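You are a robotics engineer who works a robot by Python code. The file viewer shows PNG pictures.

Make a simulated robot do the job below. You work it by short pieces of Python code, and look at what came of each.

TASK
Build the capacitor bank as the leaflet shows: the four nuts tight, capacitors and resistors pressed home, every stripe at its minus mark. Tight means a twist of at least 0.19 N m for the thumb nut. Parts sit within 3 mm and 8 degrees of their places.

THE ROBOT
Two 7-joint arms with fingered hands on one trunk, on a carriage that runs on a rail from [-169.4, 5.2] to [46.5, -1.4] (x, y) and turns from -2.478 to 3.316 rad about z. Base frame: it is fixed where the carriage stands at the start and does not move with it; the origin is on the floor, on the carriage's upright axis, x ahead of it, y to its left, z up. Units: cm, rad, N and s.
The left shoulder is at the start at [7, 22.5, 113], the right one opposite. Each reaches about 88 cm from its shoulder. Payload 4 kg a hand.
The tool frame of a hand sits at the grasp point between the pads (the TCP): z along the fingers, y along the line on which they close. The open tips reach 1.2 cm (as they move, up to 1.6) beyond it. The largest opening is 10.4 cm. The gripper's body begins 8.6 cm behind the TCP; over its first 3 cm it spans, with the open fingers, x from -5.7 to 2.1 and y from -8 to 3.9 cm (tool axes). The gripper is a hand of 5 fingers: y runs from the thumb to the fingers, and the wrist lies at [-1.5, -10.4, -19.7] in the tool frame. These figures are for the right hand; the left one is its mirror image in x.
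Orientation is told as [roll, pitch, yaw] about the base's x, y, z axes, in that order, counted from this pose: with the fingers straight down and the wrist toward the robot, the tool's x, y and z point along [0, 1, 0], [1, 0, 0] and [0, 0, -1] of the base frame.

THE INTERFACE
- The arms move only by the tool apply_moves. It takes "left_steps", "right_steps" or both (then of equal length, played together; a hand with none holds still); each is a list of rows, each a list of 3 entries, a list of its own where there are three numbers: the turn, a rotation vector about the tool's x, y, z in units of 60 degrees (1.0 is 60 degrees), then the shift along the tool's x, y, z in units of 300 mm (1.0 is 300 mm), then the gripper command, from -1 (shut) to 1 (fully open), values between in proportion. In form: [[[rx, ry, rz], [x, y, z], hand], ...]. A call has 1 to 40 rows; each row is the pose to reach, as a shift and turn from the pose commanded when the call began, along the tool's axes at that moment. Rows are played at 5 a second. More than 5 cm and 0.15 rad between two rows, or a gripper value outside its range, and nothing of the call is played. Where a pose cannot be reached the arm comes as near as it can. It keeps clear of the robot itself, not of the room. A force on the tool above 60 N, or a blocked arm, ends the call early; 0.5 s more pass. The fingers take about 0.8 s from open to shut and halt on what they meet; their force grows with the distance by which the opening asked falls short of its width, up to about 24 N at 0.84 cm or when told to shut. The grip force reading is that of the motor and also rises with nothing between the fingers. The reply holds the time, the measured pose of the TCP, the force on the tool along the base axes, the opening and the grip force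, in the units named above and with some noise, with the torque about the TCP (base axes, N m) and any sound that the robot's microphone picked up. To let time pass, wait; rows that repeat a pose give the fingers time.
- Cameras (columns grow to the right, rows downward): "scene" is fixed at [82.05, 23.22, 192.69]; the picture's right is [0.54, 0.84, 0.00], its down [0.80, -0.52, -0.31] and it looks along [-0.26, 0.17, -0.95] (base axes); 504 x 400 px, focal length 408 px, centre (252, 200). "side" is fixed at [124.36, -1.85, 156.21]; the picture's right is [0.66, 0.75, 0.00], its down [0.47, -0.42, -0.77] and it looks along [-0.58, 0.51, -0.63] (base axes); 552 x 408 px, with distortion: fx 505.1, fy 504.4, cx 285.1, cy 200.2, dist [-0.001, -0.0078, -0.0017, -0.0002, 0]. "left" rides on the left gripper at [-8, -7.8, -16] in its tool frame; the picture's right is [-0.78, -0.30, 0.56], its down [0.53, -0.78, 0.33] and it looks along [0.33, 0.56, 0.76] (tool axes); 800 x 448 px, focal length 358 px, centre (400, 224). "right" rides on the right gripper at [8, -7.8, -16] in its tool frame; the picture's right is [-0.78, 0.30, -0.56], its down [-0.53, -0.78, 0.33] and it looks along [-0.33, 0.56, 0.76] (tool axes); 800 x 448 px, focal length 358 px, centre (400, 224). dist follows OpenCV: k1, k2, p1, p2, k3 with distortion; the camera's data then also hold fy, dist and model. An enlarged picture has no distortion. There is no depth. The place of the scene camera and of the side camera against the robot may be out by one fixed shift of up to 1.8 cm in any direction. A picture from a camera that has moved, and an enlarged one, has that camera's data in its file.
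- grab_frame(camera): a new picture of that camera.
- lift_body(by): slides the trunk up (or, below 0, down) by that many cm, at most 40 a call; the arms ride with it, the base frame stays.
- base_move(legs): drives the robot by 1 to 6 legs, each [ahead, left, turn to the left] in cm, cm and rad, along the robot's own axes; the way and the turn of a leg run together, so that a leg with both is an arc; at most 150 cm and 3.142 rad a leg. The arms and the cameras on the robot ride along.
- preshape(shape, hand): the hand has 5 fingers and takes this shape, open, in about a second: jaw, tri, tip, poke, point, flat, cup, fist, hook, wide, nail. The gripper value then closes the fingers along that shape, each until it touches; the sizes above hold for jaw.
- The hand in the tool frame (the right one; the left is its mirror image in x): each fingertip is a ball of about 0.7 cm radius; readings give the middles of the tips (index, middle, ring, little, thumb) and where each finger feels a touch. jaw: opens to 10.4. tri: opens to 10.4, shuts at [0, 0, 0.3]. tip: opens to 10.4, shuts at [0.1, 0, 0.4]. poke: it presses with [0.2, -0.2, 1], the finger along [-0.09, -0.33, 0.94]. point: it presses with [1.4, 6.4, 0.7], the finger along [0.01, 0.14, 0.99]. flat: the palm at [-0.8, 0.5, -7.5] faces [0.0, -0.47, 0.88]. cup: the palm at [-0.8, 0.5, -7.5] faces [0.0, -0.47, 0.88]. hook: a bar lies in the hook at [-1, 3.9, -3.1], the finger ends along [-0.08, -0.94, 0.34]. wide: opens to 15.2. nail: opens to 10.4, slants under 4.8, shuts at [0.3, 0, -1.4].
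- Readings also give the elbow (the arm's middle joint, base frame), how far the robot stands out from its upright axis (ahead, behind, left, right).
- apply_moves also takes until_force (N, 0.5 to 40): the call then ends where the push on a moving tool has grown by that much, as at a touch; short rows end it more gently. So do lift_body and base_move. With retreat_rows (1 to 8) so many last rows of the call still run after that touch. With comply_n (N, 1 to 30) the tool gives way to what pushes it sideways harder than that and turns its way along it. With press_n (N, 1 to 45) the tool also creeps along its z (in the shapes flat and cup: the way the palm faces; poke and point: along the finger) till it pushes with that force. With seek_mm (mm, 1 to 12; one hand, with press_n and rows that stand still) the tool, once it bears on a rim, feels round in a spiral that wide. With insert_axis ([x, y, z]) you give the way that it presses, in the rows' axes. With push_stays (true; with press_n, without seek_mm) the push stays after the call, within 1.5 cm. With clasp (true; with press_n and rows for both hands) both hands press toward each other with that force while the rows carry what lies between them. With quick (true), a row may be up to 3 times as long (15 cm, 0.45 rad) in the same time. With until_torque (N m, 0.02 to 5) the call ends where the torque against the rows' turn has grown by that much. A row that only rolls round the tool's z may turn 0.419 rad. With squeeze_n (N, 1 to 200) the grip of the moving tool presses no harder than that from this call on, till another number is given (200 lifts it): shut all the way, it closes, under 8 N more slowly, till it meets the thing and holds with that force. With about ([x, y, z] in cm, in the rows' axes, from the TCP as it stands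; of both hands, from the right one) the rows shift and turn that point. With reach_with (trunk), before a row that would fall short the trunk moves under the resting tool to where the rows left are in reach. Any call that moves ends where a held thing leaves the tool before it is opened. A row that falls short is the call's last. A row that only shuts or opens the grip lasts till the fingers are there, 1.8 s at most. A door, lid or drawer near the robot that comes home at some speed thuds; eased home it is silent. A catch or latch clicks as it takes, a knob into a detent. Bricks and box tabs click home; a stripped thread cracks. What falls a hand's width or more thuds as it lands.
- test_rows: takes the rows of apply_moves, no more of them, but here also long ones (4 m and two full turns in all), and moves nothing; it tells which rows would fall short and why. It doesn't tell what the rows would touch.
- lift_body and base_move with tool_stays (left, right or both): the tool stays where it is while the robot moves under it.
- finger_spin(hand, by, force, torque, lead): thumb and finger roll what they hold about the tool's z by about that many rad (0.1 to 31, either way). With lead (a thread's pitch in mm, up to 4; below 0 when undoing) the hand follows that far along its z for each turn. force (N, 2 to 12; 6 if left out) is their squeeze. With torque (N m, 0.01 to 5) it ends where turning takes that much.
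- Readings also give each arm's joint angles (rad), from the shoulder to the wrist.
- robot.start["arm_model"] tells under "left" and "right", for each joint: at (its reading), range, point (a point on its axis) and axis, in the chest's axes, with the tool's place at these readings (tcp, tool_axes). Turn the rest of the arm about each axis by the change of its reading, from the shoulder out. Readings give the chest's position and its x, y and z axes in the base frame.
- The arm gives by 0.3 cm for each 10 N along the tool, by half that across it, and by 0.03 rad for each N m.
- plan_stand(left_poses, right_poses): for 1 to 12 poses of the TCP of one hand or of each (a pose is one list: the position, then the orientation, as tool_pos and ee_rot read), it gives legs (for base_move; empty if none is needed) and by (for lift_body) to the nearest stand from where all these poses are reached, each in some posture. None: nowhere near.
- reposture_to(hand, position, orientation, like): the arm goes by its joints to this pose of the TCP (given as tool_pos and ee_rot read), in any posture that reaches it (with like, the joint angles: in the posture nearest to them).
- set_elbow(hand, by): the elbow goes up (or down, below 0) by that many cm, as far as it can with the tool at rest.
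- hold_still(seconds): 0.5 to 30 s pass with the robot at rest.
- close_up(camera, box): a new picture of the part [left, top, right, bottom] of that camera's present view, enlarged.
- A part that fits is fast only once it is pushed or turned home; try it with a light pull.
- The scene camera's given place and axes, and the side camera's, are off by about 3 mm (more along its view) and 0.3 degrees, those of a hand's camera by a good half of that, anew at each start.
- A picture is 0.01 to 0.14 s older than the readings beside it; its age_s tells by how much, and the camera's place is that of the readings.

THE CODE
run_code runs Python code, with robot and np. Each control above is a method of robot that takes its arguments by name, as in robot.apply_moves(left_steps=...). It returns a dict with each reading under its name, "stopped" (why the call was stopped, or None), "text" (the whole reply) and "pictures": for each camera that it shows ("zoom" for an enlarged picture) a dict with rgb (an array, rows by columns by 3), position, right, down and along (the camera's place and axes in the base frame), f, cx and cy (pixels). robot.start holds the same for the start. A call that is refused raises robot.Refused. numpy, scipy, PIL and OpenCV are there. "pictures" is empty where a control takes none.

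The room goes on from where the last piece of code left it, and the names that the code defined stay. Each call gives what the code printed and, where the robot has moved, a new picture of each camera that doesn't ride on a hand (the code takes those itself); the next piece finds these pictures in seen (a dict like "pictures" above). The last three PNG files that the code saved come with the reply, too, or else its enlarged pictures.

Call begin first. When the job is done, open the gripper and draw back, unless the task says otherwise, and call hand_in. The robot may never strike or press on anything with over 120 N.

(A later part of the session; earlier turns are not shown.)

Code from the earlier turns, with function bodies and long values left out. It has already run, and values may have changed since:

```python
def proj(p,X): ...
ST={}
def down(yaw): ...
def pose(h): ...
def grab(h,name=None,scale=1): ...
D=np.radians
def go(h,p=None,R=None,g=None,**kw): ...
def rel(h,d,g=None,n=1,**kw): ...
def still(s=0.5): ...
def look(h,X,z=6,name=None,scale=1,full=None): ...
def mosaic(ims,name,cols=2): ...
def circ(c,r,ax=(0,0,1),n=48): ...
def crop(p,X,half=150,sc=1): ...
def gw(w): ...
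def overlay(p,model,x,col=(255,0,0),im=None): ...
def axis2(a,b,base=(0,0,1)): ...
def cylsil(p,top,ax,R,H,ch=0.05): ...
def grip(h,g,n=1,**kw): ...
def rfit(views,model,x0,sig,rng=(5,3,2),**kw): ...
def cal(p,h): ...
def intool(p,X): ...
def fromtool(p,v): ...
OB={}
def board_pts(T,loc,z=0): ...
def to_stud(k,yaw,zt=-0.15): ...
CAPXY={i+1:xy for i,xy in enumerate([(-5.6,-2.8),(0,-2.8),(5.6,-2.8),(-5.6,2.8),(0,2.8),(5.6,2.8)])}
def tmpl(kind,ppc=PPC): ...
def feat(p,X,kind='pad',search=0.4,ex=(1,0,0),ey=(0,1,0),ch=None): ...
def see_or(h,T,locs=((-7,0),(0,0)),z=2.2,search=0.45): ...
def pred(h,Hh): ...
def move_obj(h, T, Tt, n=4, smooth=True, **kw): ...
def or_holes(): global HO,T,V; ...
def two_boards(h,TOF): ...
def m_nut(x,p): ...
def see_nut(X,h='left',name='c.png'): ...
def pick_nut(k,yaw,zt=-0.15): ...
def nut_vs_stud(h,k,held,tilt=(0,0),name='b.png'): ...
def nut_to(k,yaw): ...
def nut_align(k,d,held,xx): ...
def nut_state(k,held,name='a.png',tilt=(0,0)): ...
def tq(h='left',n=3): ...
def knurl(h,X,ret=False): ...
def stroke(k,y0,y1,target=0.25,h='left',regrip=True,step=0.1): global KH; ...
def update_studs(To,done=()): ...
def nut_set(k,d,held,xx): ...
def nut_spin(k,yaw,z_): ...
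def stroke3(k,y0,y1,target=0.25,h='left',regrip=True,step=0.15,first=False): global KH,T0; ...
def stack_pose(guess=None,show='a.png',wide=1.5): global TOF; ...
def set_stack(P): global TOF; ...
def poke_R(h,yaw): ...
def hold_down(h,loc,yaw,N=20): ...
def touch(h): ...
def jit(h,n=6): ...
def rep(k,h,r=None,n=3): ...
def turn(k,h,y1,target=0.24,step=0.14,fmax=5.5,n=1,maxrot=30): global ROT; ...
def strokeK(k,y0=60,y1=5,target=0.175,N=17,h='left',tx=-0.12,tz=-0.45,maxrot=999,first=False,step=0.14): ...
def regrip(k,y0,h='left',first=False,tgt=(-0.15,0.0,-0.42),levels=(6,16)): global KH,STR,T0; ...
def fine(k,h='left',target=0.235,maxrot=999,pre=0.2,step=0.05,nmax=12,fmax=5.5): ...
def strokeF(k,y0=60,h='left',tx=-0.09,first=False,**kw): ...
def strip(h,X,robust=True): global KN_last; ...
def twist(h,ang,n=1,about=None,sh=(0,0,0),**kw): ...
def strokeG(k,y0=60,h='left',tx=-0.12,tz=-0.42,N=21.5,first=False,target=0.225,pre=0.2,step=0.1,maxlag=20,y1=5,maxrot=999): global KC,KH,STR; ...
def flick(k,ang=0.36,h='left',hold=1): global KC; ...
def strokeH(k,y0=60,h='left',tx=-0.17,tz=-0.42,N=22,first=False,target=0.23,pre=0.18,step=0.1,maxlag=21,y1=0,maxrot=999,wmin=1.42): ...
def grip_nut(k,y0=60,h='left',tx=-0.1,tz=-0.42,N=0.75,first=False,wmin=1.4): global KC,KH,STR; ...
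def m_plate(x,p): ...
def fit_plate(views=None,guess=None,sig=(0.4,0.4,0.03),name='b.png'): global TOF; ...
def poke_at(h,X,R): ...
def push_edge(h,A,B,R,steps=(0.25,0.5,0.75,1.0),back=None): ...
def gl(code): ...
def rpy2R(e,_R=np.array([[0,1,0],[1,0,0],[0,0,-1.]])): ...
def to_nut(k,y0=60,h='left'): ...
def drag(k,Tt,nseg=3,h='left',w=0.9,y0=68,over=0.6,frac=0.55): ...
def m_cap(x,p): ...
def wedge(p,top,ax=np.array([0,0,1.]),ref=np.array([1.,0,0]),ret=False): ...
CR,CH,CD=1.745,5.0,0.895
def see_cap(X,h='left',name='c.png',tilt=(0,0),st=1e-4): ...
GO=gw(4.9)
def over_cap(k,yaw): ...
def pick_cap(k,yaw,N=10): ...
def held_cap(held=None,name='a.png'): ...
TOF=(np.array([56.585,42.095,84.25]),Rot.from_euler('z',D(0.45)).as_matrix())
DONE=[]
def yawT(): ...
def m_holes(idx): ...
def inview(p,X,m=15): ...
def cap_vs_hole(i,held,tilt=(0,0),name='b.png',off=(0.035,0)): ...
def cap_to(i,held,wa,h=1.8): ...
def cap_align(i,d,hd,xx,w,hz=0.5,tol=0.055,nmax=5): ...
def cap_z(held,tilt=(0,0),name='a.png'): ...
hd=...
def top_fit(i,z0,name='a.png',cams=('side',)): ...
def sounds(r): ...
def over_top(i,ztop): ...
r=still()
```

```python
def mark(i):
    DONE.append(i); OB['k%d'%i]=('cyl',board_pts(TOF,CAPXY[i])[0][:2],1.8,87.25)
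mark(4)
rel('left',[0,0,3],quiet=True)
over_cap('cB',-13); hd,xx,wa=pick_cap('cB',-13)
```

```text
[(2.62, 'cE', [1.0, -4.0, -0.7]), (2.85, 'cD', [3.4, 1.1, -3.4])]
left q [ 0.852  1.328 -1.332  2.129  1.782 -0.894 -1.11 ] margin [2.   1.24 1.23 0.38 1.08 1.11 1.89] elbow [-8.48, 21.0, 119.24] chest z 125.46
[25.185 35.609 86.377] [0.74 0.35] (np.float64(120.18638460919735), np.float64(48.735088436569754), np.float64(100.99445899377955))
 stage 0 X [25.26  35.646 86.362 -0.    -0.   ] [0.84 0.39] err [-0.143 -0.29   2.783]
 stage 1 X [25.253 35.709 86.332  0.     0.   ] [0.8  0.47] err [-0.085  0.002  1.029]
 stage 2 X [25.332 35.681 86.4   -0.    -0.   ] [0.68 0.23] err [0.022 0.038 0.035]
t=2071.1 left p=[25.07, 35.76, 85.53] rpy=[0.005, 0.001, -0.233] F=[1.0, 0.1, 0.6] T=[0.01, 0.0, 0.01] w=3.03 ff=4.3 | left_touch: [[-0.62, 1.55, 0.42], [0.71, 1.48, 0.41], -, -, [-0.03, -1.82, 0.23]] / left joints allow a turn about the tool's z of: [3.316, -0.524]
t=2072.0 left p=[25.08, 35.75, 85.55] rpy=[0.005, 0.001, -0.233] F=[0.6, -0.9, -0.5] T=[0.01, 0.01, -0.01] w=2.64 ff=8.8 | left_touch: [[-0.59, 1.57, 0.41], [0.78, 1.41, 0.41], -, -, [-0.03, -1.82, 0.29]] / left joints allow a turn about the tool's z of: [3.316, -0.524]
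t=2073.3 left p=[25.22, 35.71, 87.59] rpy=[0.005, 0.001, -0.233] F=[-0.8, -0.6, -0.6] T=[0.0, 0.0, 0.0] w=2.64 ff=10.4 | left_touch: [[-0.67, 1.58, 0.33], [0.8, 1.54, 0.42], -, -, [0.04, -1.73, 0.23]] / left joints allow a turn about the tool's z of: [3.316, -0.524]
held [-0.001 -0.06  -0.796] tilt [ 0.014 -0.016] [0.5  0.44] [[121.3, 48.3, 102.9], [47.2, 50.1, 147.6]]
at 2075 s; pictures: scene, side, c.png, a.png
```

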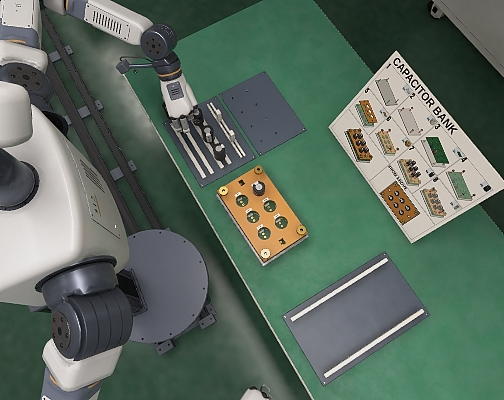

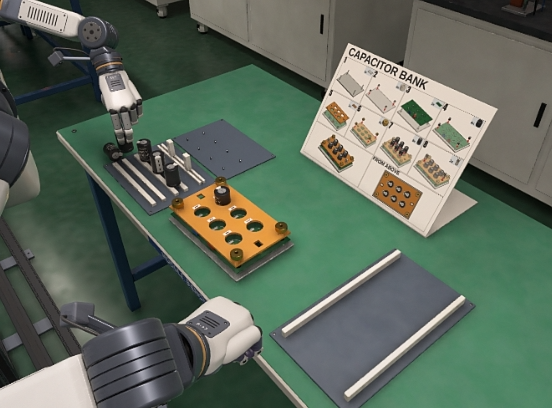

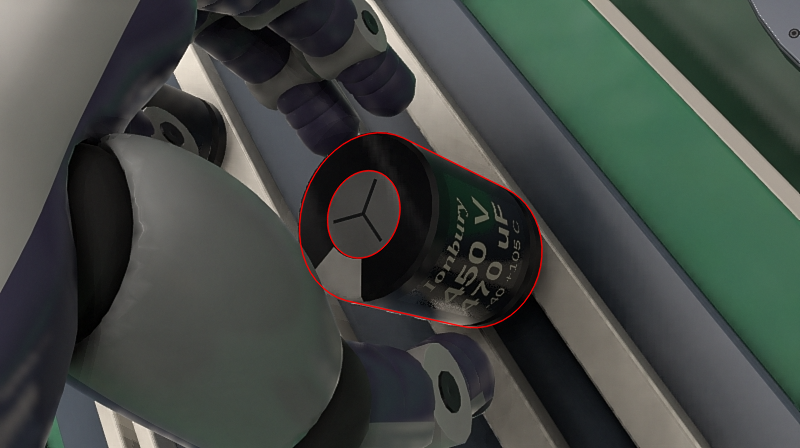

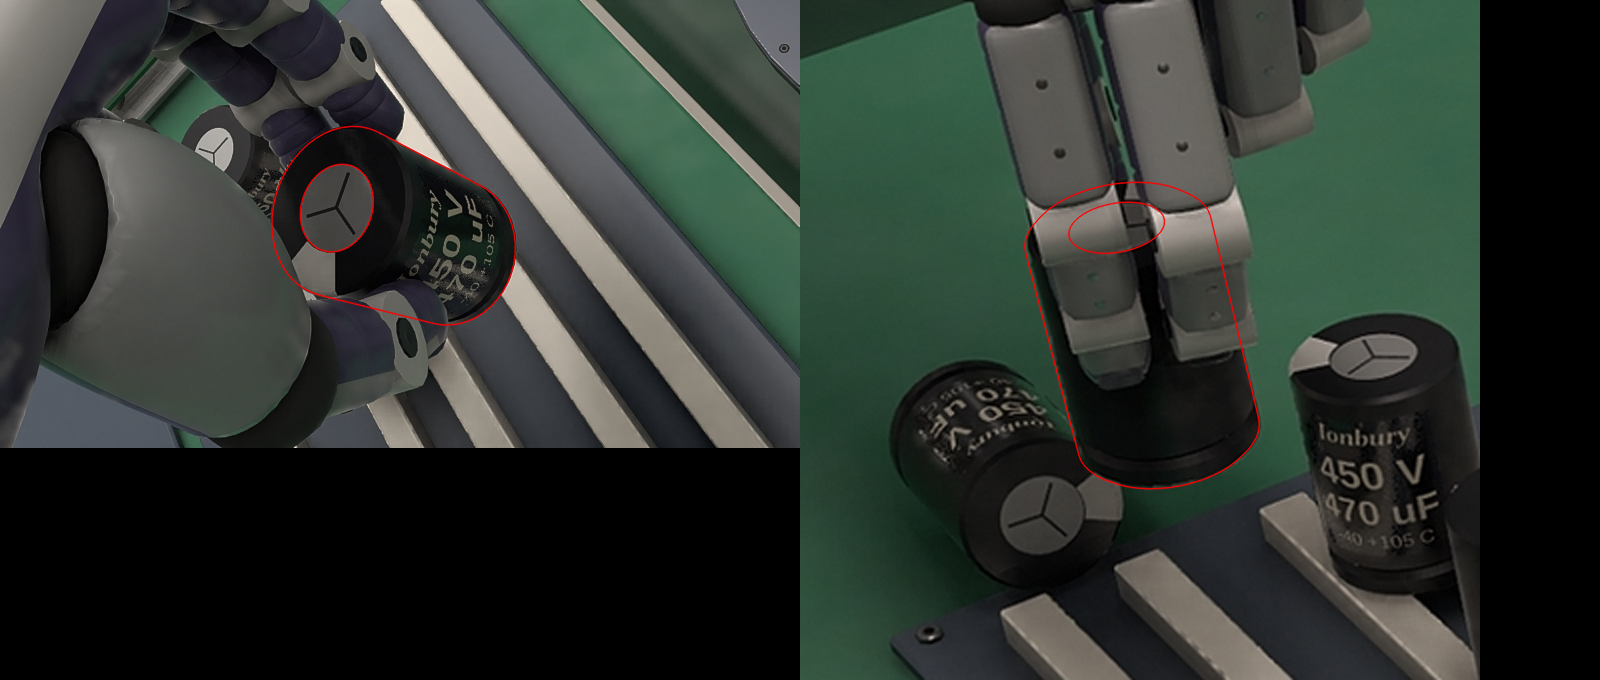

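```python
def cap_insert(i,d,hd,xx,w):
    d,hd,xx,w=cap_align(i,d,hd,xx,w)
    r=rel('left',[-d[0]*0.5,-d[1]*0.5,-d[2]-1.0],n=10,until_force=3,quiet=True); print(still()['left_mean force'])
    d,hd,xx,w=cap_vs_hole(i,hd,xx[3:5])
    if d[2]>-0.6: return False,d,hd,xx,w
    rel('left',[-(d[0]-0.02)*0.8,-d[1]*0.8,-0.1],quiet=True)
    r=rel('left',[0,0,-1.2],n=12,until_force=5,quiet=True); print(still()['left_mean force'],sounds(r))
    d,hd,xx,w=cap_vs_hole(i,hd,xx[3:5]); return True,d,hd,xx,w
d,hd,xx,w=cap_to(5,hd,wa)
ok,d,hd,xx,w=cap_insert(5,d,hd,xx,w)
```

```text
yaw 45.8119911556335
left q [ 0.932  0.351 -1.349  1.873  0.529 -1.26   0.815] margin [2.04 0.75 1.22 0.64 2.33 0.75 2.19] elbow [16.65, 36.22, 106.17] chest z 125.67
 holes [2, 3, 5, 6] [56.719 42.032] [0.77 0.41]
 holes [1, 2, 3, 5, 6] [56.523 42.117] [0.68 0.37]
 cap top [56.558 45.04  91.012] tilt [0.021 0.001] [0.59 0.42] bottom-hole [-0.146  0.137  1.763] held [ 0.019 -0.099 -0.742] wedge [[180.8, 48.7, 106.9], [182.7, 48.1, 96.4]]
 holes [2, 3, 5, 6] [56.696 41.981] [0.75 0.44]
 holes [1, 2, 3, 5, 6] [56.523 42.119] [0.67 0.36]
 cap top [56.649 44.679 89.814] tilt [ 0.015 -0.011] [0.7  0.32] bottom-hole [-0.022 -0.16   0.564] held [-0.002 -0.207 -0.88 ] wedge [[180.1, 48.8, 99.6], [179.9, 47.5, 96.0]]
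 holes [2, 3, 5, 6] [56.569 41.99 ] [0.78 0.35]
 holes [1, 2, 3, 5, 6] [56.519 42.117] [0.7  0.36]
 cap top [56.522 44.795 89.747] tilt [ 0.013 -0.01 ] [0.67 0.27] bottom-hole [-0.141 -0.051  0.497] held [ 0.034 -0.166 -0.8  ] wedge [[180.0, 48.9, 111.9], [179.8, 47.4, 96.6]]
 holes [2, 3, 5, 6] [56.533 42.057] [0.75 0.46]
 holes [1, 2, 3, 5, 6] [56.524 42.117] [0.68 0.39]
 cap top [56.669 44.824 89.744] tilt [ 0.009 -0.013] [0.61 0.41] bottom-hole [ 0.023 -0.008  0.495] held [ 0.05  -0.131 -0.698] wedge [[179.9, 48.6, 107.4], [181.5, 48.0, 95.9]]
[-0.39, -0.05, -0.72]
 holes [2, 3, 5, 6] [56.645 42.051] [0.65 0.52]
 holes [1, 2, 3, 5, 6] [56.511 42.124] [0.72 0.37]
 cap top [56.718 44.82  88.241] tilt [ 0.017 -0.025] [0.57 0.37] bottom-hole [ 0.035  0.051 -1.007] held [-0.013 -0.204 -0.855] wedge [[181.2, 48.8, 94.2], [180.3, 47.4, 97.1]]
t=2090.1 left p=[56.79, 44.89, 86.95] rpy=[0.006, 0.002, 0.799] F=[-0.3, 0.2, 0.4] T=[-0.04, 0.01, 0.0] w=2.49 ff=9.9 STOP:stopped in row 9 (left hand): the force on the tool changed by as much as was asked; the commanded pose now lies on the row's line, as far along as the tool got | left_touch: [[-0.6, 1.46, 0.4], [0.79, 1.47, 0.39], -, -, [0.08, -1.94, 0.48]] / left joints allow a turn about the tool's z of: [3.491, -1.222] / stopped in row 9 (left hand): the force on the tool changed by as much as was asked; the commanded pose now lies on the row's line, as far along as the tool got
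[-0.64, 0.22, 0.89] []
 holes [2, 3, 5, 6] [56.651 42.111] [0.71 0.43]
 holes [1, 2, 3, 5, 6] [56.514 42.125] [0.66 0.37]
 cap top [56.658 44.815 87.726] tilt [ 0.006 -0.01 ] [0.59 0.3 ] bottom-hole [ 0.031 -0.029 -1.524] held [ 0.057 -0.175 -0.787] wedge [[179.6, 48.5, 100.6], [180.2, 47.8, 95.9]]
at 2091 s; pictures: scene, side, b.png
```

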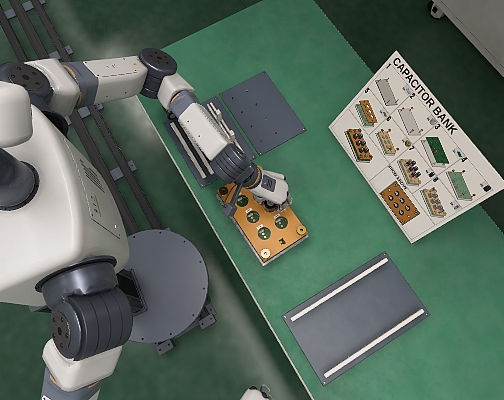

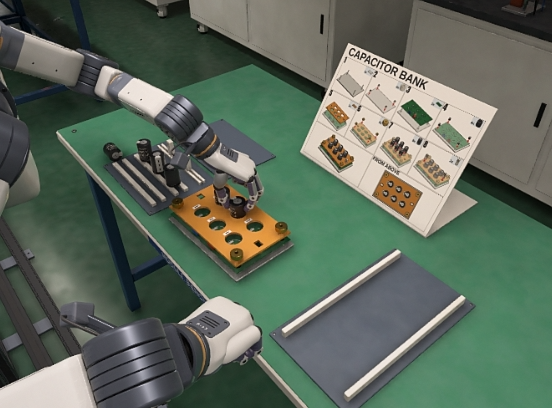

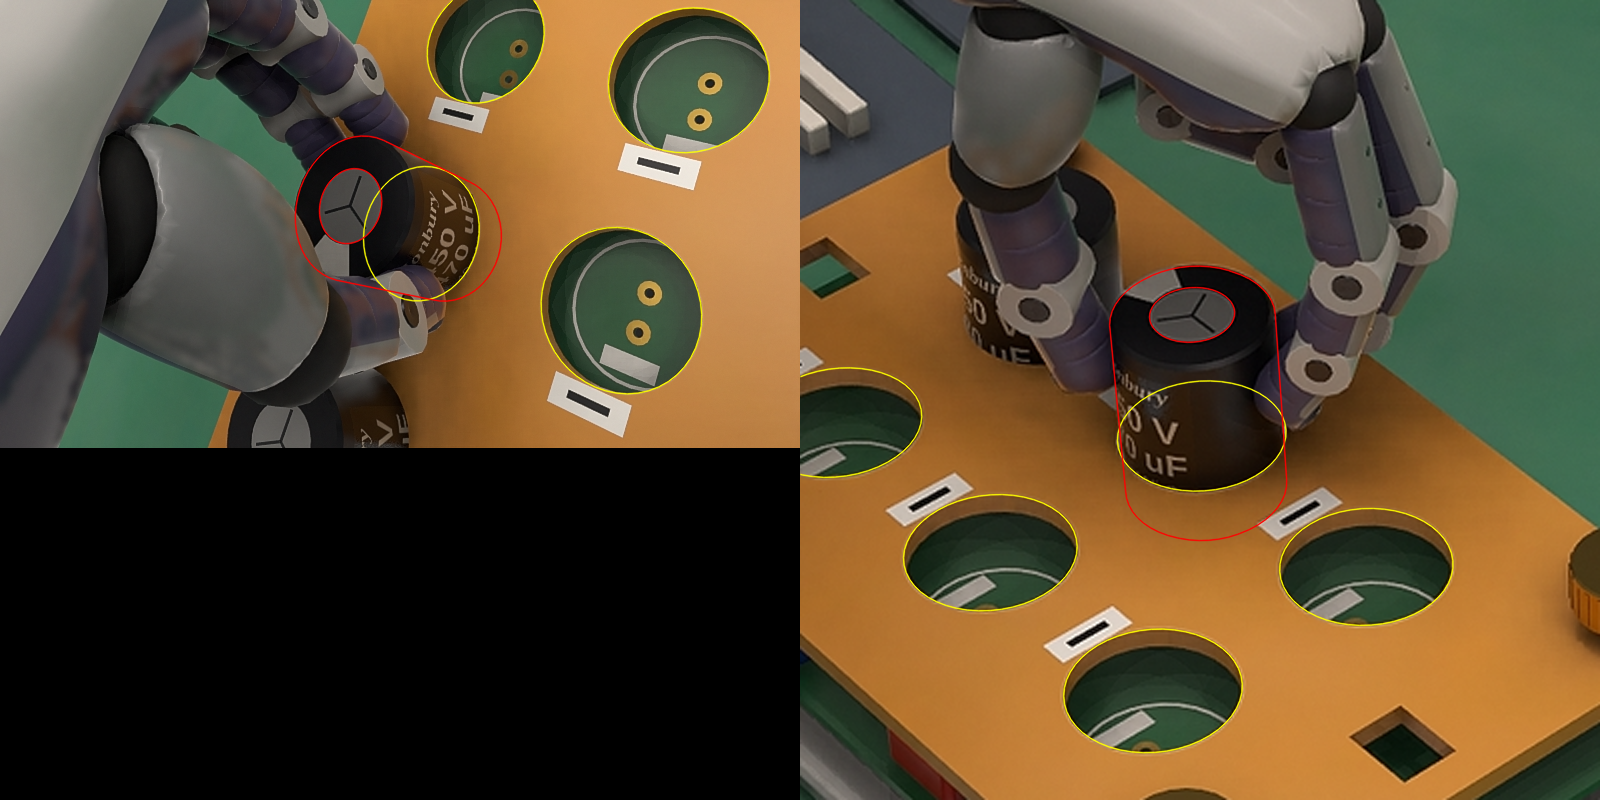

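```python
def cap_press(i,F=20):
    z0=over_top(i,87.7)
    r=rel('left',[0,0,-2.6],n=18,until_force=F,quiet=True); sn=sounds(r); r=still(); print(sn,sounds(r),r['left_mean force'],r['left_tool_pos'])
    rel('left',[0,0,2.4],n=2,quiet=True); z=top_fit(i,87.25)
    if z<87.35 and any('snap' in s for s in sn): mark(i); return True
    return False
print(cap_press(5))
```

```text
slot 5 top [56.566 44.829 87.743] [0.56 0.45] wedge [179.6]
t=2099.3 left p=[56.8, 44.94, 88.31] rpy=[0.003, -0.003, 0.796] F=[0.9, -0.6, 1.3] T=[0.03, 0.02, 0.01] w=0.00 ff=8.1 STOP:stopped in row 18 (left hand): the force on the tool changed by as much as was asked; the commanded pose now lies on the row's line, as far along as the tool got | left joints allow a turn about the tool's z of: [3.491, -1.222] / heard: snap / stopped in row 18 (left hand): the force on the tool changed by as much as was asked; the commanded pose now lies on the row's line, as far along as the tool got
['heard: snap'] [] [0.9, 0.23, 2.56] [56.62, 44.98, 88.42]
  slot 5 top [56.557 44.823 87.238] [0.57 0.39] wedge [179.9]
True
at 2101 s; pictures: scene, side, a.png
```

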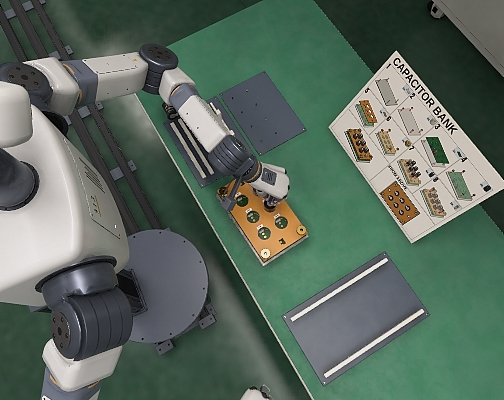

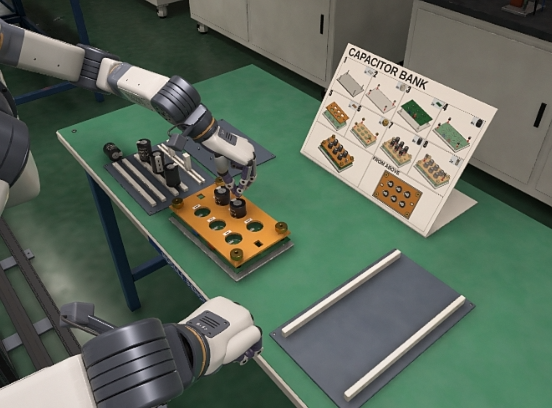

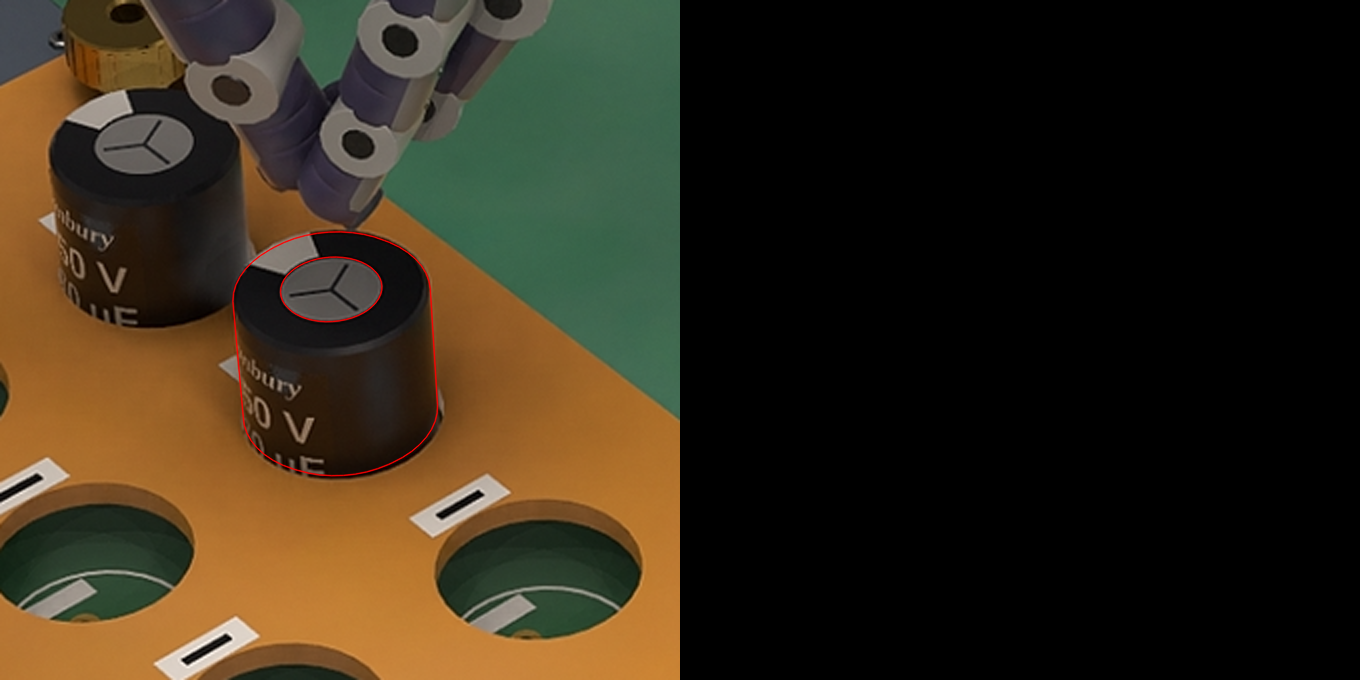

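```python
rel('left',[0,0,3],quiet=True)
over_cap('cC',-38); hd,xx,wa=pick_cap('cC',-38)
d,hd,xx,w=cap_to(6,hd,wa)
ok,d,hd,xx,w=cap_insert(6,d,hd,xx,w)
```

```text
[(1.52, 'r1', [1.0, -4.0, -0.7]), (1.97, 'cD', [-0.8, -3.7, -1.3])]
left q [ 1.014  0.874 -1.318  1.813  1.813 -1.26  -1.316] margin [1.95 1.28 1.25 0.7  1.05 0.75 1.69] elbow [0.89, 31.75, 113.61] chest z 125.52
[34.686 41.618 86.401] [0.81 0.38] (np.float64(92.35815212910941), np.float64(48.3251496133617), np.float64(112.53879472313447))
 stage 0 X [34.631 41.674 86.389  0.     0.   ] [0.83 0.42] err [-0.33  -0.197  2.635]
 stage 1 X [34.558 41.539 86.469  0.    -0.   ] [0.75 0.29] err [-0.036  0.024  0.894]
 stage 2 X [34.679 41.493 86.409  0.    -0.   ] [0.73 0.24] err [ 0.118  0.015 -0.028]
 stage 3 X [34.67  41.496 86.41   0.    -0.   ] [0.72 0.27] err [0.078 0.024 0.02 ]
 stage 4 X [34.674 41.494 86.413  0.    -0.   ] [0.73 0.29] err [0.077 0.03  0.017]
t=2112.7 left p=[34.41, 41.69, 85.61] rpy=[0.002, -0.002, -0.662] F=[-0.3, -1.2, 0.2] T=[-0.01, -0.02, 0.01] w=2.88 ff=3.6 | left_touch: [[-0.68, 1.53, 0.39], [0.71, 1.52, 0.35], -, -, [0.08, -1.87, 0.32]] / left joints allow a turn about the tool's z of: [2.443, -2.793]
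t=2113.6 left p=[34.41, 41.68, 85.61] rpy=[0.004, -0.002, -0.662] F=[0.7, -0.3, 0.7] T=[-0.01, 0.01, 0.01] w=2.78 ff=8.5 | left_touch: [[-0.65, 1.49, 0.44], [0.59, 1.6, 0.39], -, -, [0.01, -1.8, 0.25]] / left joints allow a turn about the tool's z of: [2.443, -2.793]
t=2114.8 left p=[34.55, 41.66, 87.55] rpy=[0.004, 0.0, -0.662] F=[0.3, -0.2, -0.5] T=[-0.02, -0.01, -0.03] w=2.78 ff=9.8 | left_touch: [[-0.65, 1.54, 0.46], [0.74, 1.58, 0.44], -, -, [0.1, -1.8, 0.26]] / left joints allow a turn about the tool's z of: [2.443, -2.793]
held [ 0.021 -0.094 -0.904] tilt [-0.031 -0.013] [0.33 0.59] [[93.3, 47.7, 92.8], [325.2, 76.1, 149.0]]
yaw 49.22108968043167
left q [ 0.958  0.18  -1.377  1.728  0.482 -1.297  0.904] margin [2.01 0.58 1.19 0.79 2.38 0.71 2.1 ] elbow [22.37, 36.89, 106.45] chest z 125.57
 holes [3, 6] [56.56  42.207] [0.57 0.46]
 holes [2, 3, 6] [56.52  42.117] [0.66 0.33]
 cap top [62.21  45.135 91.034] tilt [0.    0.011] [0.63 0.54] bottom-hole [0.011 0.14  1.784] held [ 0.089 -0.012 -0.688] wedge [[178.2, 48.4, 100.1], [180.0, 48.0, 96.1]]
 holes [3, 6] [56.72 42.1 ] [0.73 0.34]
 holes [2, 3, 6] [56.525 42.118] [0.61 0.36]
 cap top [62.22  44.958 89.674] tilt [-0.002  0.012] [0.65 0.31] bottom-hole [ 0.032 -0.043  0.424] held [ 0.032 -0.081 -0.829] wedge [[178.7, 48.7, 110.6], [179.4, 47.6, 97.6]]
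[-0.1, 0.38, -0.55]
 holes [3, 6] [56.687 41.992] [0.57 0.44]
 holes [2, 3, 6] [56.518 42.122] [0.6  0.32]
 cap top [62.114 44.911 88.315] tilt [ 0.017 -0.017] [0.48 0.49] bottom-hole [-0.167  0.058 -0.933] held [ 0.056 -0.091 -0.749] wedge [[178.4, 48.0, 105.3], [180.5, 49.0, 93.5]]
t=2129.4 left p=[62.22, 44.91, 86.77] rpy=[-0.001, -0.001, 0.861] F=[1.0, -0.6, 0.3] T=[-0.01, 0.01, 0.01] w=2.83 ff=9.9 STOP:stopped in row 10 (left hand): the force on the tool changed by as much as was asked; the commanded pose now lies on the row's line, as far along as the tool got | left_touch: [[-0.63, 1.39, 0.36], [0.74, 1.51, 0.32], -, -, [0.06, -1.92, 0.28]] / left joints allow a turn about the tool's z of: [2.443, -1.396] / stopped in row 10 (left hand): the force on the tool changed by as much as was asked; the commanded pose now lies on the row's line, as far along as the tool got
[-0.04, 0.19, 0.59] []
 holes [3, 6] [56.674 42.04 ] [0.53 0.33]
 holes [2, 3, 6] [56.509 42.126] [0.62 0.37]
 cap top [62.239 44.826 87.718] tilt [ 0.013 -0.023] [0.46 0.5 ] bottom-hole [-0.021 -0.    -1.531] held [ 0.027 -0.127 -0.784] wedge [[179.1, 48.4, 98.3], [180.9, 48.2, 96.5]]
at 2130 s; pictures: scene, side, c.png, a.png, b.png
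```

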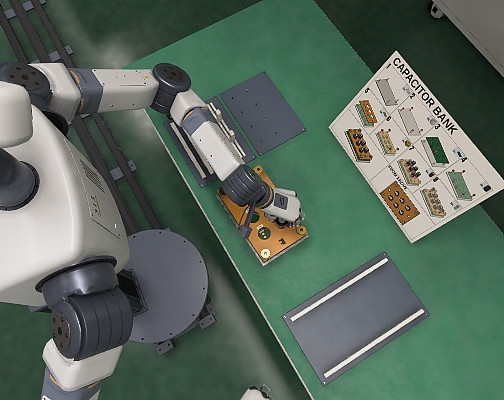

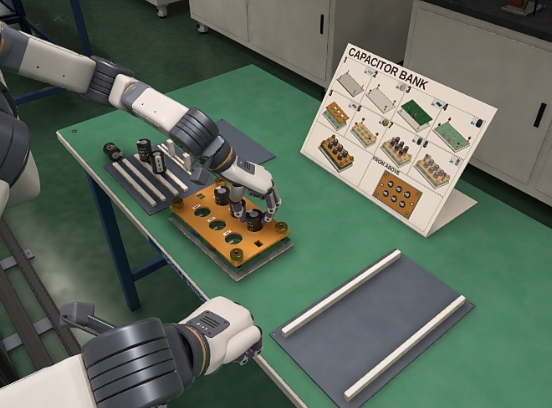

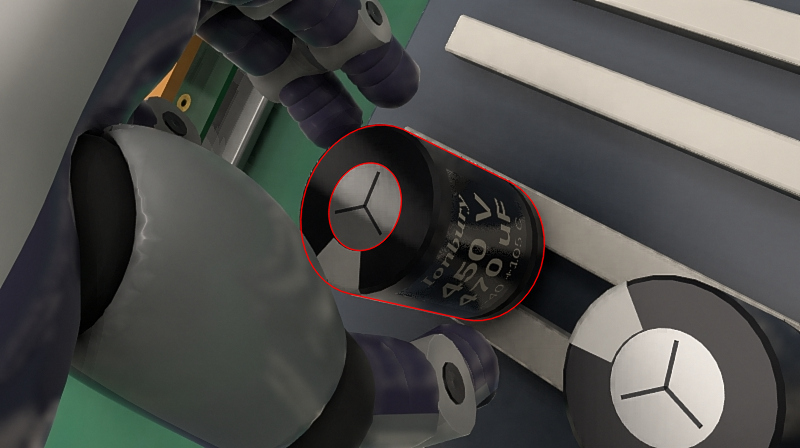

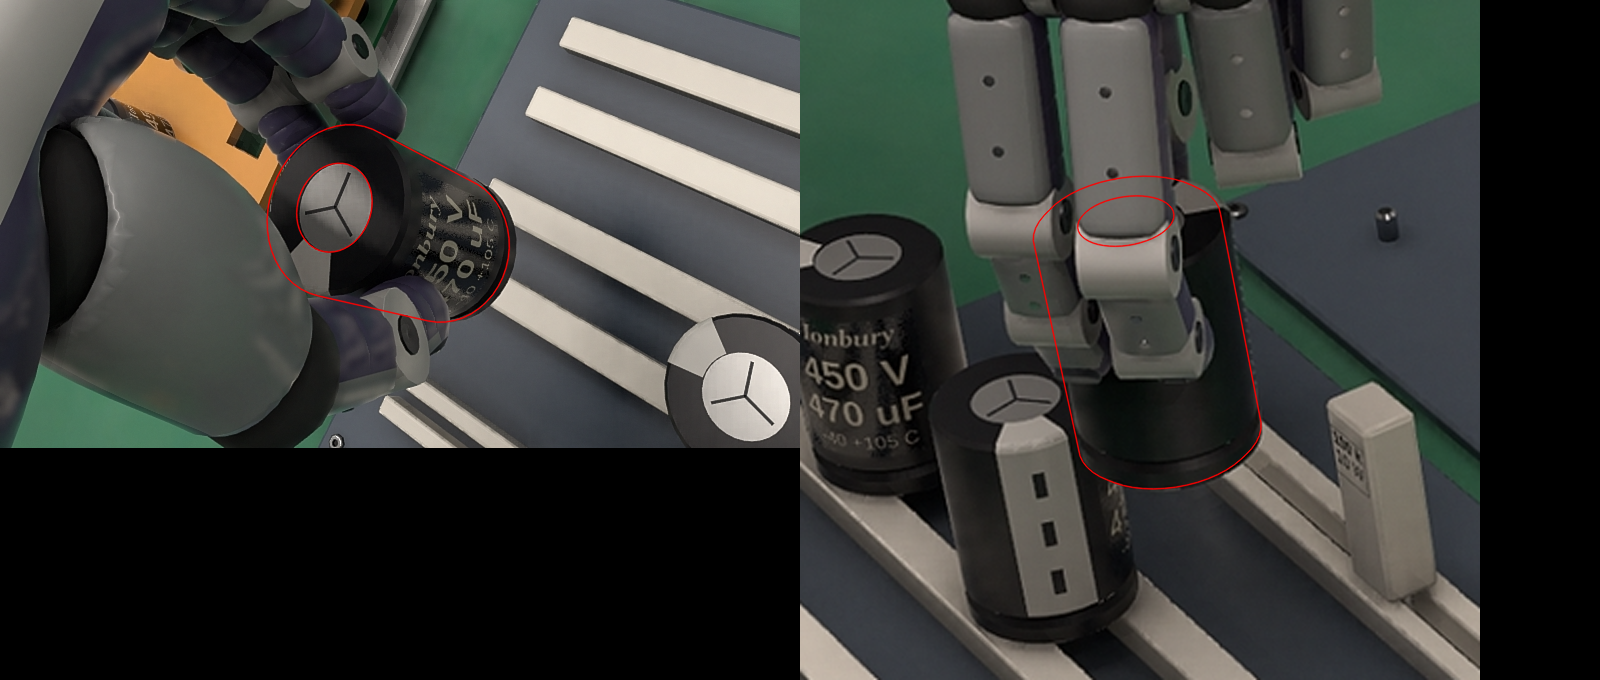

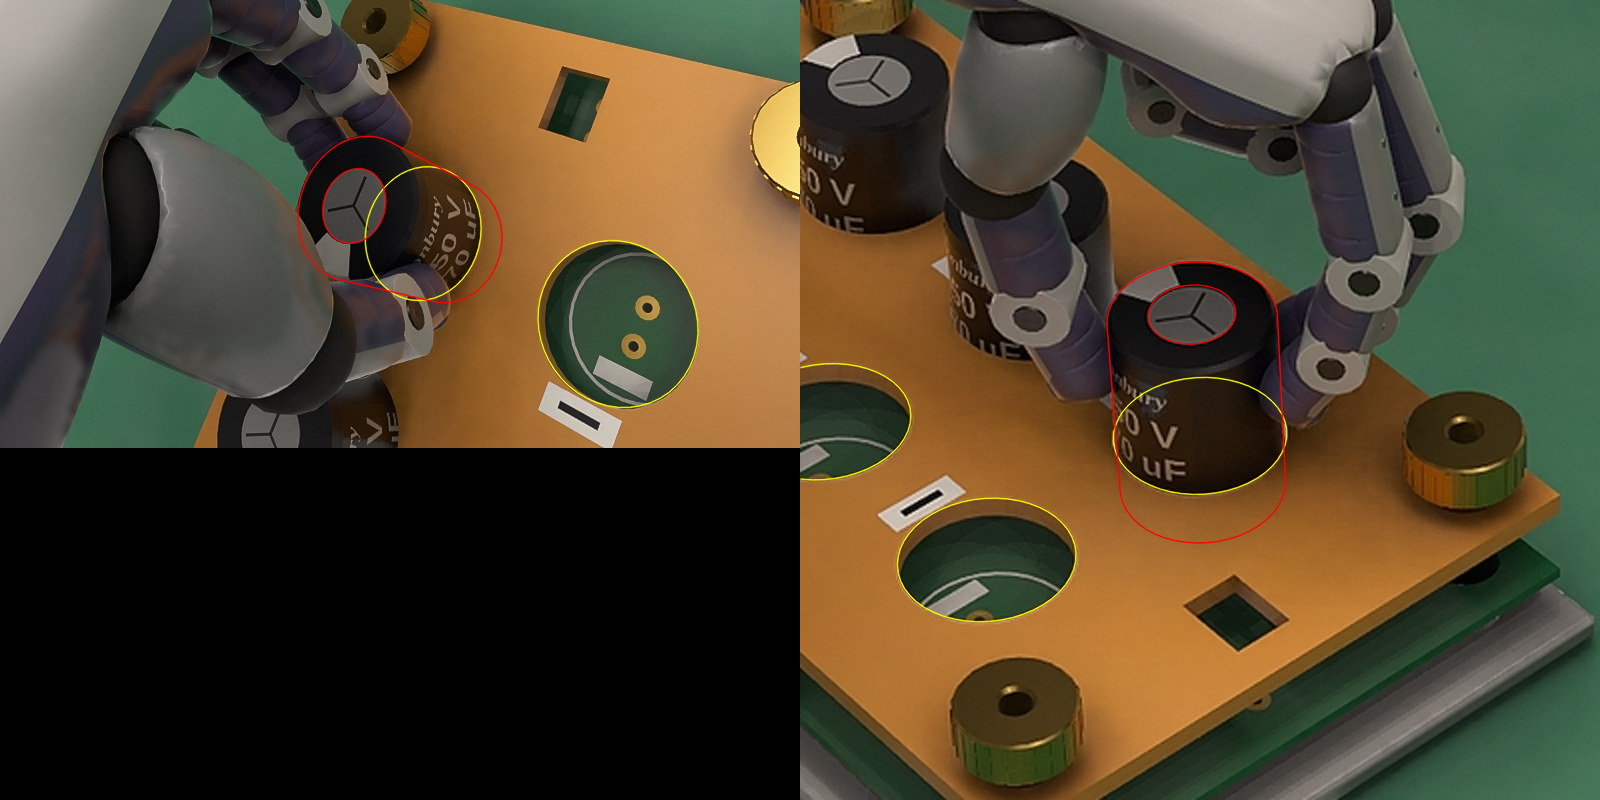

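```python
ok=cap_press(6); print(ok)
if ok:
    rel('left',[0,0,3],quiet=True)
    go('left',[40,48,94],down(D(55)),GO,quiet=True)
    over_cap('cE',62); hd,xx,wa=pick_cap('cE',62)
```

```text
slot 6 top [62.237 44.813 87.786] [0.61 0.28] wedge [179.3]
t=2138.7 left p=[62.32, 45.01, 88.42] rpy=[-0.005, -0.006, 0.866] F=[0.9, -0.1, 1.3] T=[0.03, -0.01, 0.0] w=0.03 ff=8.1 STOP:stopped in row 18 (left hand): the force on the tool changed by as much as was asked; the commanded pose now lies on the row's line, as far along as the tool got | left joints allow a turn about the tool's z of: [2.443, -1.222] / heard: snap / stopped in row 18 (left hand): the force on the tool changed by as much as was asked; the commanded pose now lies on the row's line, as far along as the tool got
['heard: snap'] [] [0.98, 0.29, 2.33] [62.32, 44.9, 88.39]
  slot 6 top [62.176 44.837 87.205] [0.57 0.41] wedge [179.3]
True
[(1.81, 'r2', [-0.2, 3.8, -1.0]), (3.1, 'rails', [-0.2, -2.8, 1.1])]
left q [ 0.618  1.452 -1.189  2.309  0.588 -0.731  0.862] margin [1.77 1.11 1.38 0.2  2.27 1.28 2.14] elbow [-10.03, 17.4, 121.33] chest z 125.55
[21.169 42.054 86.426] [0.79 0.33] (np.float64(226.64059208137076), np.float64(49.110286825072535), np.float64(132.6852167233314))
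 stage 0 X [21.105 42.061 86.406  0.    -0.   ] [0.79 0.34] err [ 0.313 -0.27   2.654]
 stage 1 X [21.211 41.921 86.401  0.    -0.   ] [0.79 0.33] err [0.012 0.034 0.851]
 stage 2 X [21.292 42.033 86.437  0.     0.   ] [0.81 0.35] err [0.002 0.017 0.044]
t=2150.2 left p=[20.98, 42.03, 85.65] rpy=[-0.004, 0.003, 1.084] F=[-0.6, -1.0, -0.4] T=[0.0, 0.02, 0.0] w=2.81 ff=5.2 | left_touch: [[-0.57, 1.56, 0.4], [0.72, 1.57, 0.38], -, -, [-0.05, -1.68, 0.31]] / left joints allow a turn about the tool's z of: [0.175, -2.094]
t=2151.1 left p=[20.98, 42.03, 85.64] rpy=[-0.004, 0.003, 1.084] F=[-0.2, -0.2, 0.8] T=[0.02, 0.02, -0.01] w=2.71 ff=10.0 | left_touch: [[-0.65, 1.57, 0.47], [0.81, 1.57, 0.43], -, -, [-0.03, -1.71, 0.3]] / left joints allow a turn about the tool's z of: [0.175, -2.094]
t=2152.7 left p=[21.0, 42.03, 87.57] rpy=[-0.004, 0.003, 1.084] F=[-0.3, 0.0, -0.5] T=[0.0, 0.0, -0.01] w=2.71 ff=10.6 | left_touch: [[-0.61, 1.65, 0.5], [0.73, 1.6, 0.41], -, -, [0.07, -1.74, 0.28]] / left joints allow a turn about the tool's z of: [0.349, -2.094]
held [ 0.033  0.046 -0.682] tilt [ 0.002 -0.011] [0.58 0.52] [[227.2, 48.7, 120.8], [223.9, 48.4, 103.3]]
at 2154 s; pictures: scene, side, c.png, a.png
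```

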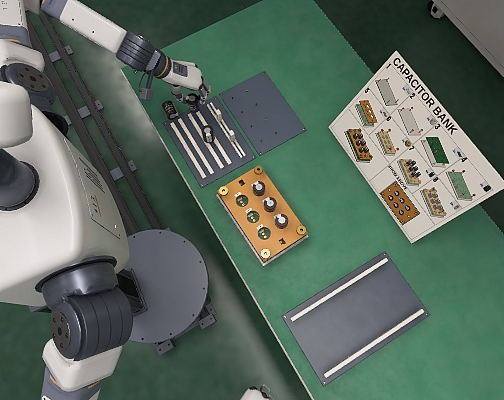

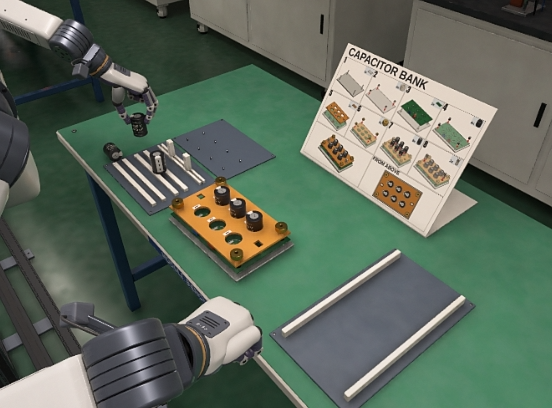

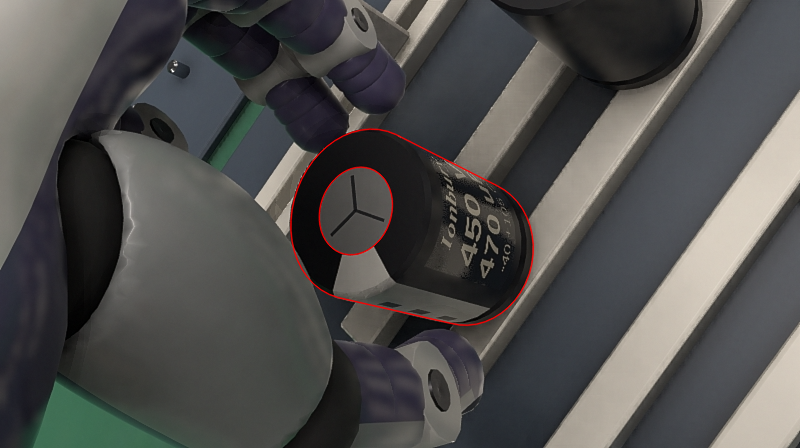

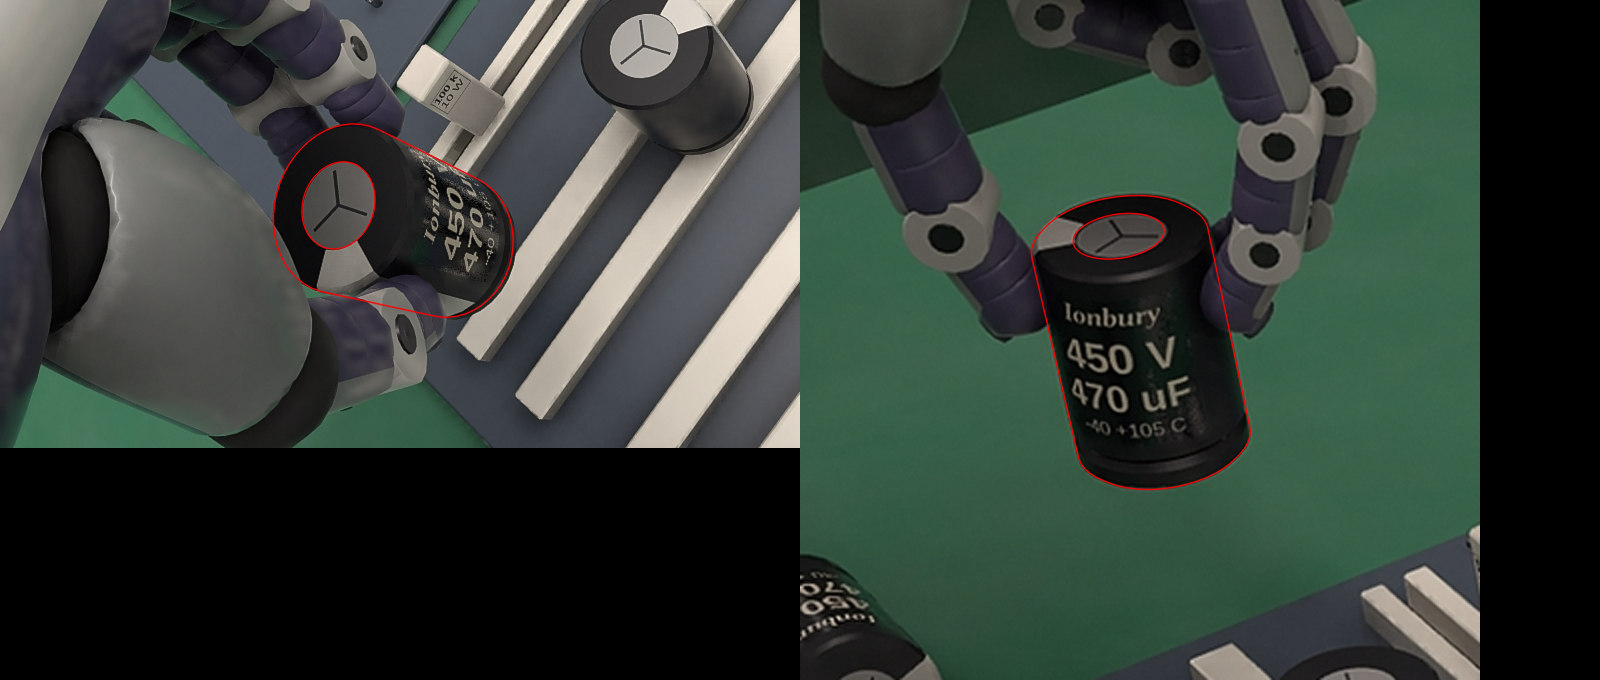

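```python
d,hd,xx,w=cap_to(1,hd,226.8)
```

```text
yaw 15.758624992181218
left q [ 0.92   0.595 -1.349  2.054  0.876 -1.035  0.246] margin [2.05 1.   1.22 0.46 1.99 0.97 2.76] elbow [8.5, 34.11, 108.02] chest z 125.41
 holes [1, 2] [56.625 42.151] [0.61 0.54]
 holes [1, 2, 3] [56.528 42.124] [0.57 0.29]
 cap top [51.007 39.477 91.109] tilt [0.007 0.005] [0.55 0.55] bottom-hole [-0.071  0.202  1.859] held [ 0.059  0.091 -0.598] wedge [[180.4, 49.0, 99.4], [182.0, 47.7, 93.1]]
at 2159 s; pictures: scene, side, b.png
```

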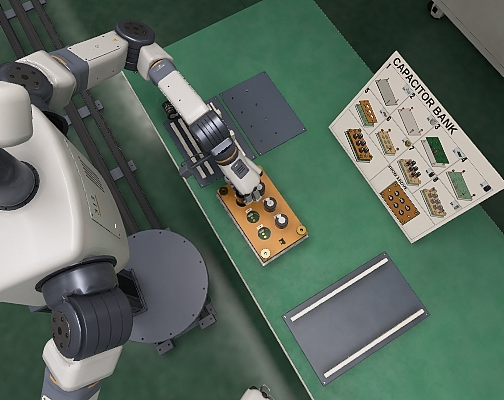

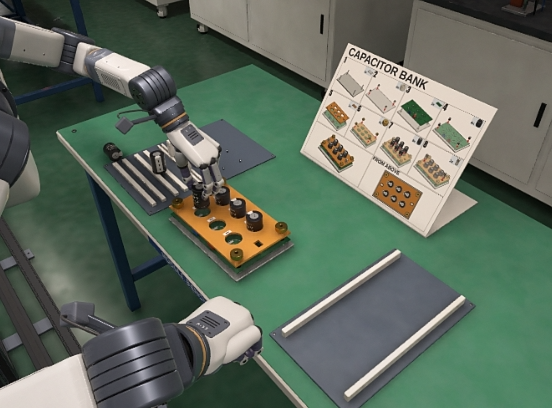

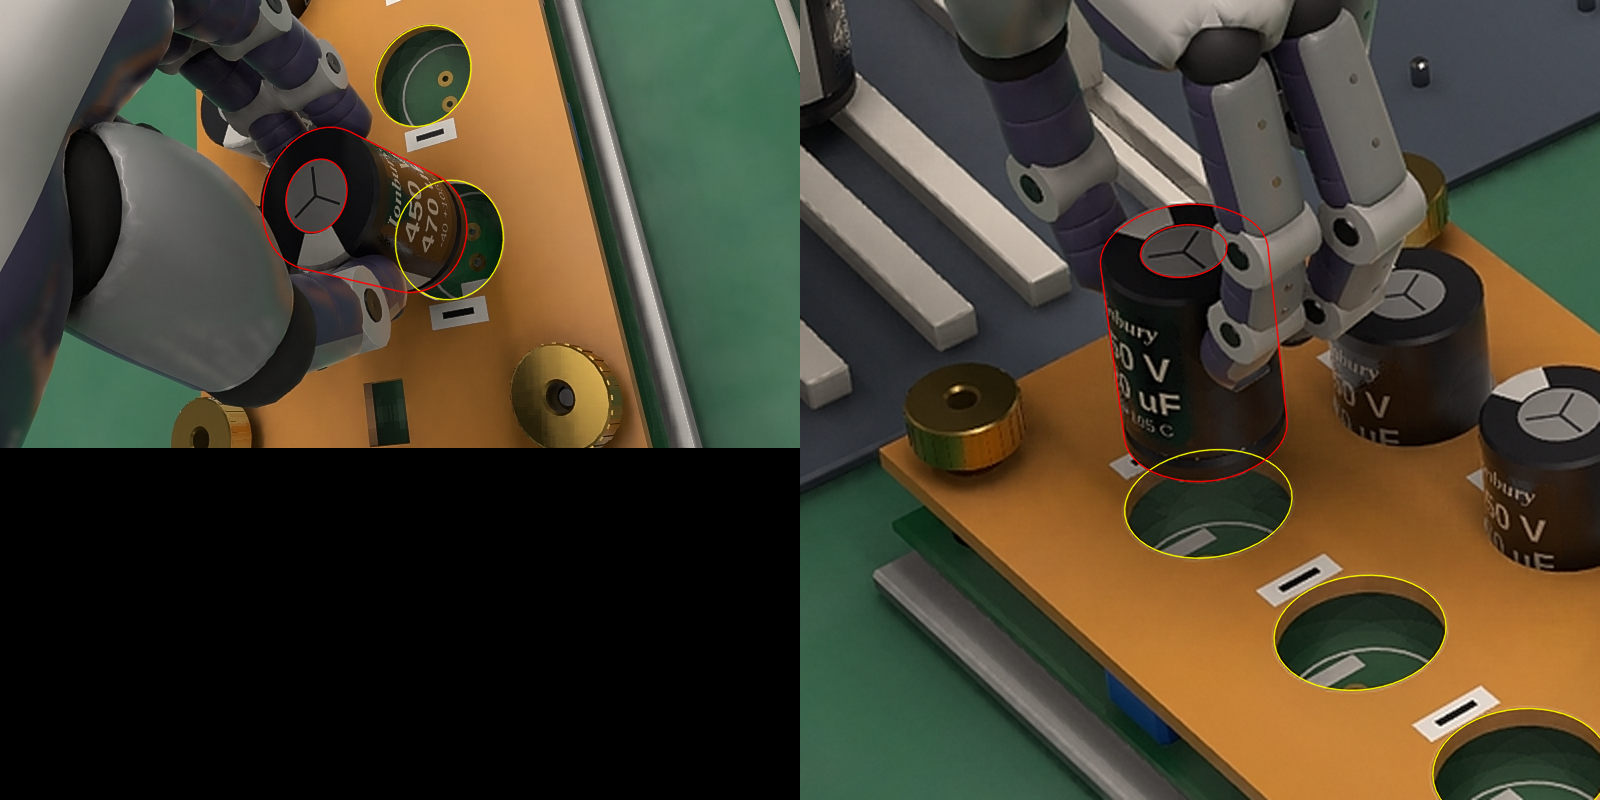

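```python
ok,d,hd,xx,w=cap_insert(1,d,hd,xx,w)
if ok and np.hypot(d[0]-0.02,d[1])<0.1 and d[2]<-1.4 and abs(w[0][0]-180.4)<3: print(cap_press(1))
```

```text
holes [1, 2] [56.646 42.038] [0.63 0.31]
 holes [1, 2, 3] [56.529 42.126] [0.6  0.33]
 cap top [51.015 39.218 89.797] tilt [0.008 0.002] [0.62 0.35] bottom-hole [-0.065 -0.041  0.548] held [ 0.022  0.037 -0.697] wedge [[181.0, 49.1, 95.9], [60.2, 28.4, 103.4]]
 holes [1, 2] [56.602 42.053] [0.67 0.29]
 holes [1, 2, 3] [56.525 42.119] [0.63 0.31]
 cap top [51.045 39.341 89.646] tilt [-0.002 -0.005] [0.62 0.36] bottom-hole [0.014 0.114 0.396] held [ 0.01  -0.041 -0.707] wedge [[179.1, 49.2, 98.6], [179.4, 47.5, 89.7]]
 holes [1, 2] [56.634 41.958] [0.72 0.3 ]
 holes [1, 2, 3] [56.529 42.125] [0.56 0.35]
 cap top [51.024 39.235 89.858] tilt [ 0.001 -0.003] [0.63 0.29] bottom-hole [-0.023 -0.001  0.608] held [-0.03  -0.044 -0.745] wedge [[180.0, 49.1, 93.1], [180.1, 47.4, 89.7]]
[0.05, 0.14, -0.94]
 holes [1, 2] [56.582 42.002] [0.62 0.35]
 holes [1, 2, 3] [56.529 42.12 ] [0.67 0.27]
 cap top [51.05  39.202 88.265] tilt [ 0.014 -0.026] [0.54 0.42] bottom-hole [-0.063  0.079 -0.983] held [-0.032 -0.027 -0.664] wedge [[181.6, 48.3, 103.5], [182.2, 48.6, 88.6]]
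t=2169.2 left p=[51.04, 39.06, 86.96] rpy=[0.0, -0.001, 0.271] F=[-1.0, 0.6, 0.1] T=[0.04, 0.0, -0.08] w=2.81 ff=10.0 STOP:stopped in row 8 (left hand): the force on the tool changed by as much as was asked; the commanded pose now lies on the row's line, as far along as the tool got | left_touch: [[-0.68, 1.51, 0.4], [0.7, 1.5, 0.28], -, -, [0.0, -1.78, 0.29]] / left joints allow a turn about the tool's z of: [3.316, -1.571] / stopped in row 8 (left hand): the force on the tool changed by as much as was asked; the commanded pose now lies on the row's line, as far along as the tool got
[-0.74, 0.48, 0.44] []
 holes [1, 2] [56.595 42.02 ] [0.49 0.47]
 holes [1, 2, 3] [56.523 42.122] [0.66 0.36]
 cap top [51.061 39.111 87.695] tilt [ 0.009 -0.036] [0.53 0.49] bottom-hole [-0.024  0.041 -1.551] held [-0.019 -0.079 -0.757] wedge [[180.8, 48.8, 93.8], [180.3, 47.5, 87.3]]
  slot 1 top [51.101 39.163 87.765] [0.49 0.33] wedge [179.6]
t=2178.5 left p=[51.14, 39.19, 88.36] rpy=[0.0, -0.003, 0.273] F=[0.2, 0.0, 1.7] T=[0.01, 0.0, 0.01] w=0.00 ff=8.2 STOP:stopped in row 18 (left hand): the force on the tool changed by as much as was asked; the commanded pose now lies on the row's line, as far along as the tool got | left joints allow a turn about the tool's z of: [3.491, -1.571] / heard: snap / stopped in row 18 (left hand): the force on the tool changed by as much as was asked; the commanded pose now lies on the row's line, as far along as the tool got
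['heard: snap'] [] [0.23, 0.52, 2.23] [51.05, 39.13, 88.42]
  slot 1 top [51.067 39.158 87.224] [0.53 0.28] wedge [179.6]
True
at 2180 s; pictures: scene, side, b.png, a.png
```

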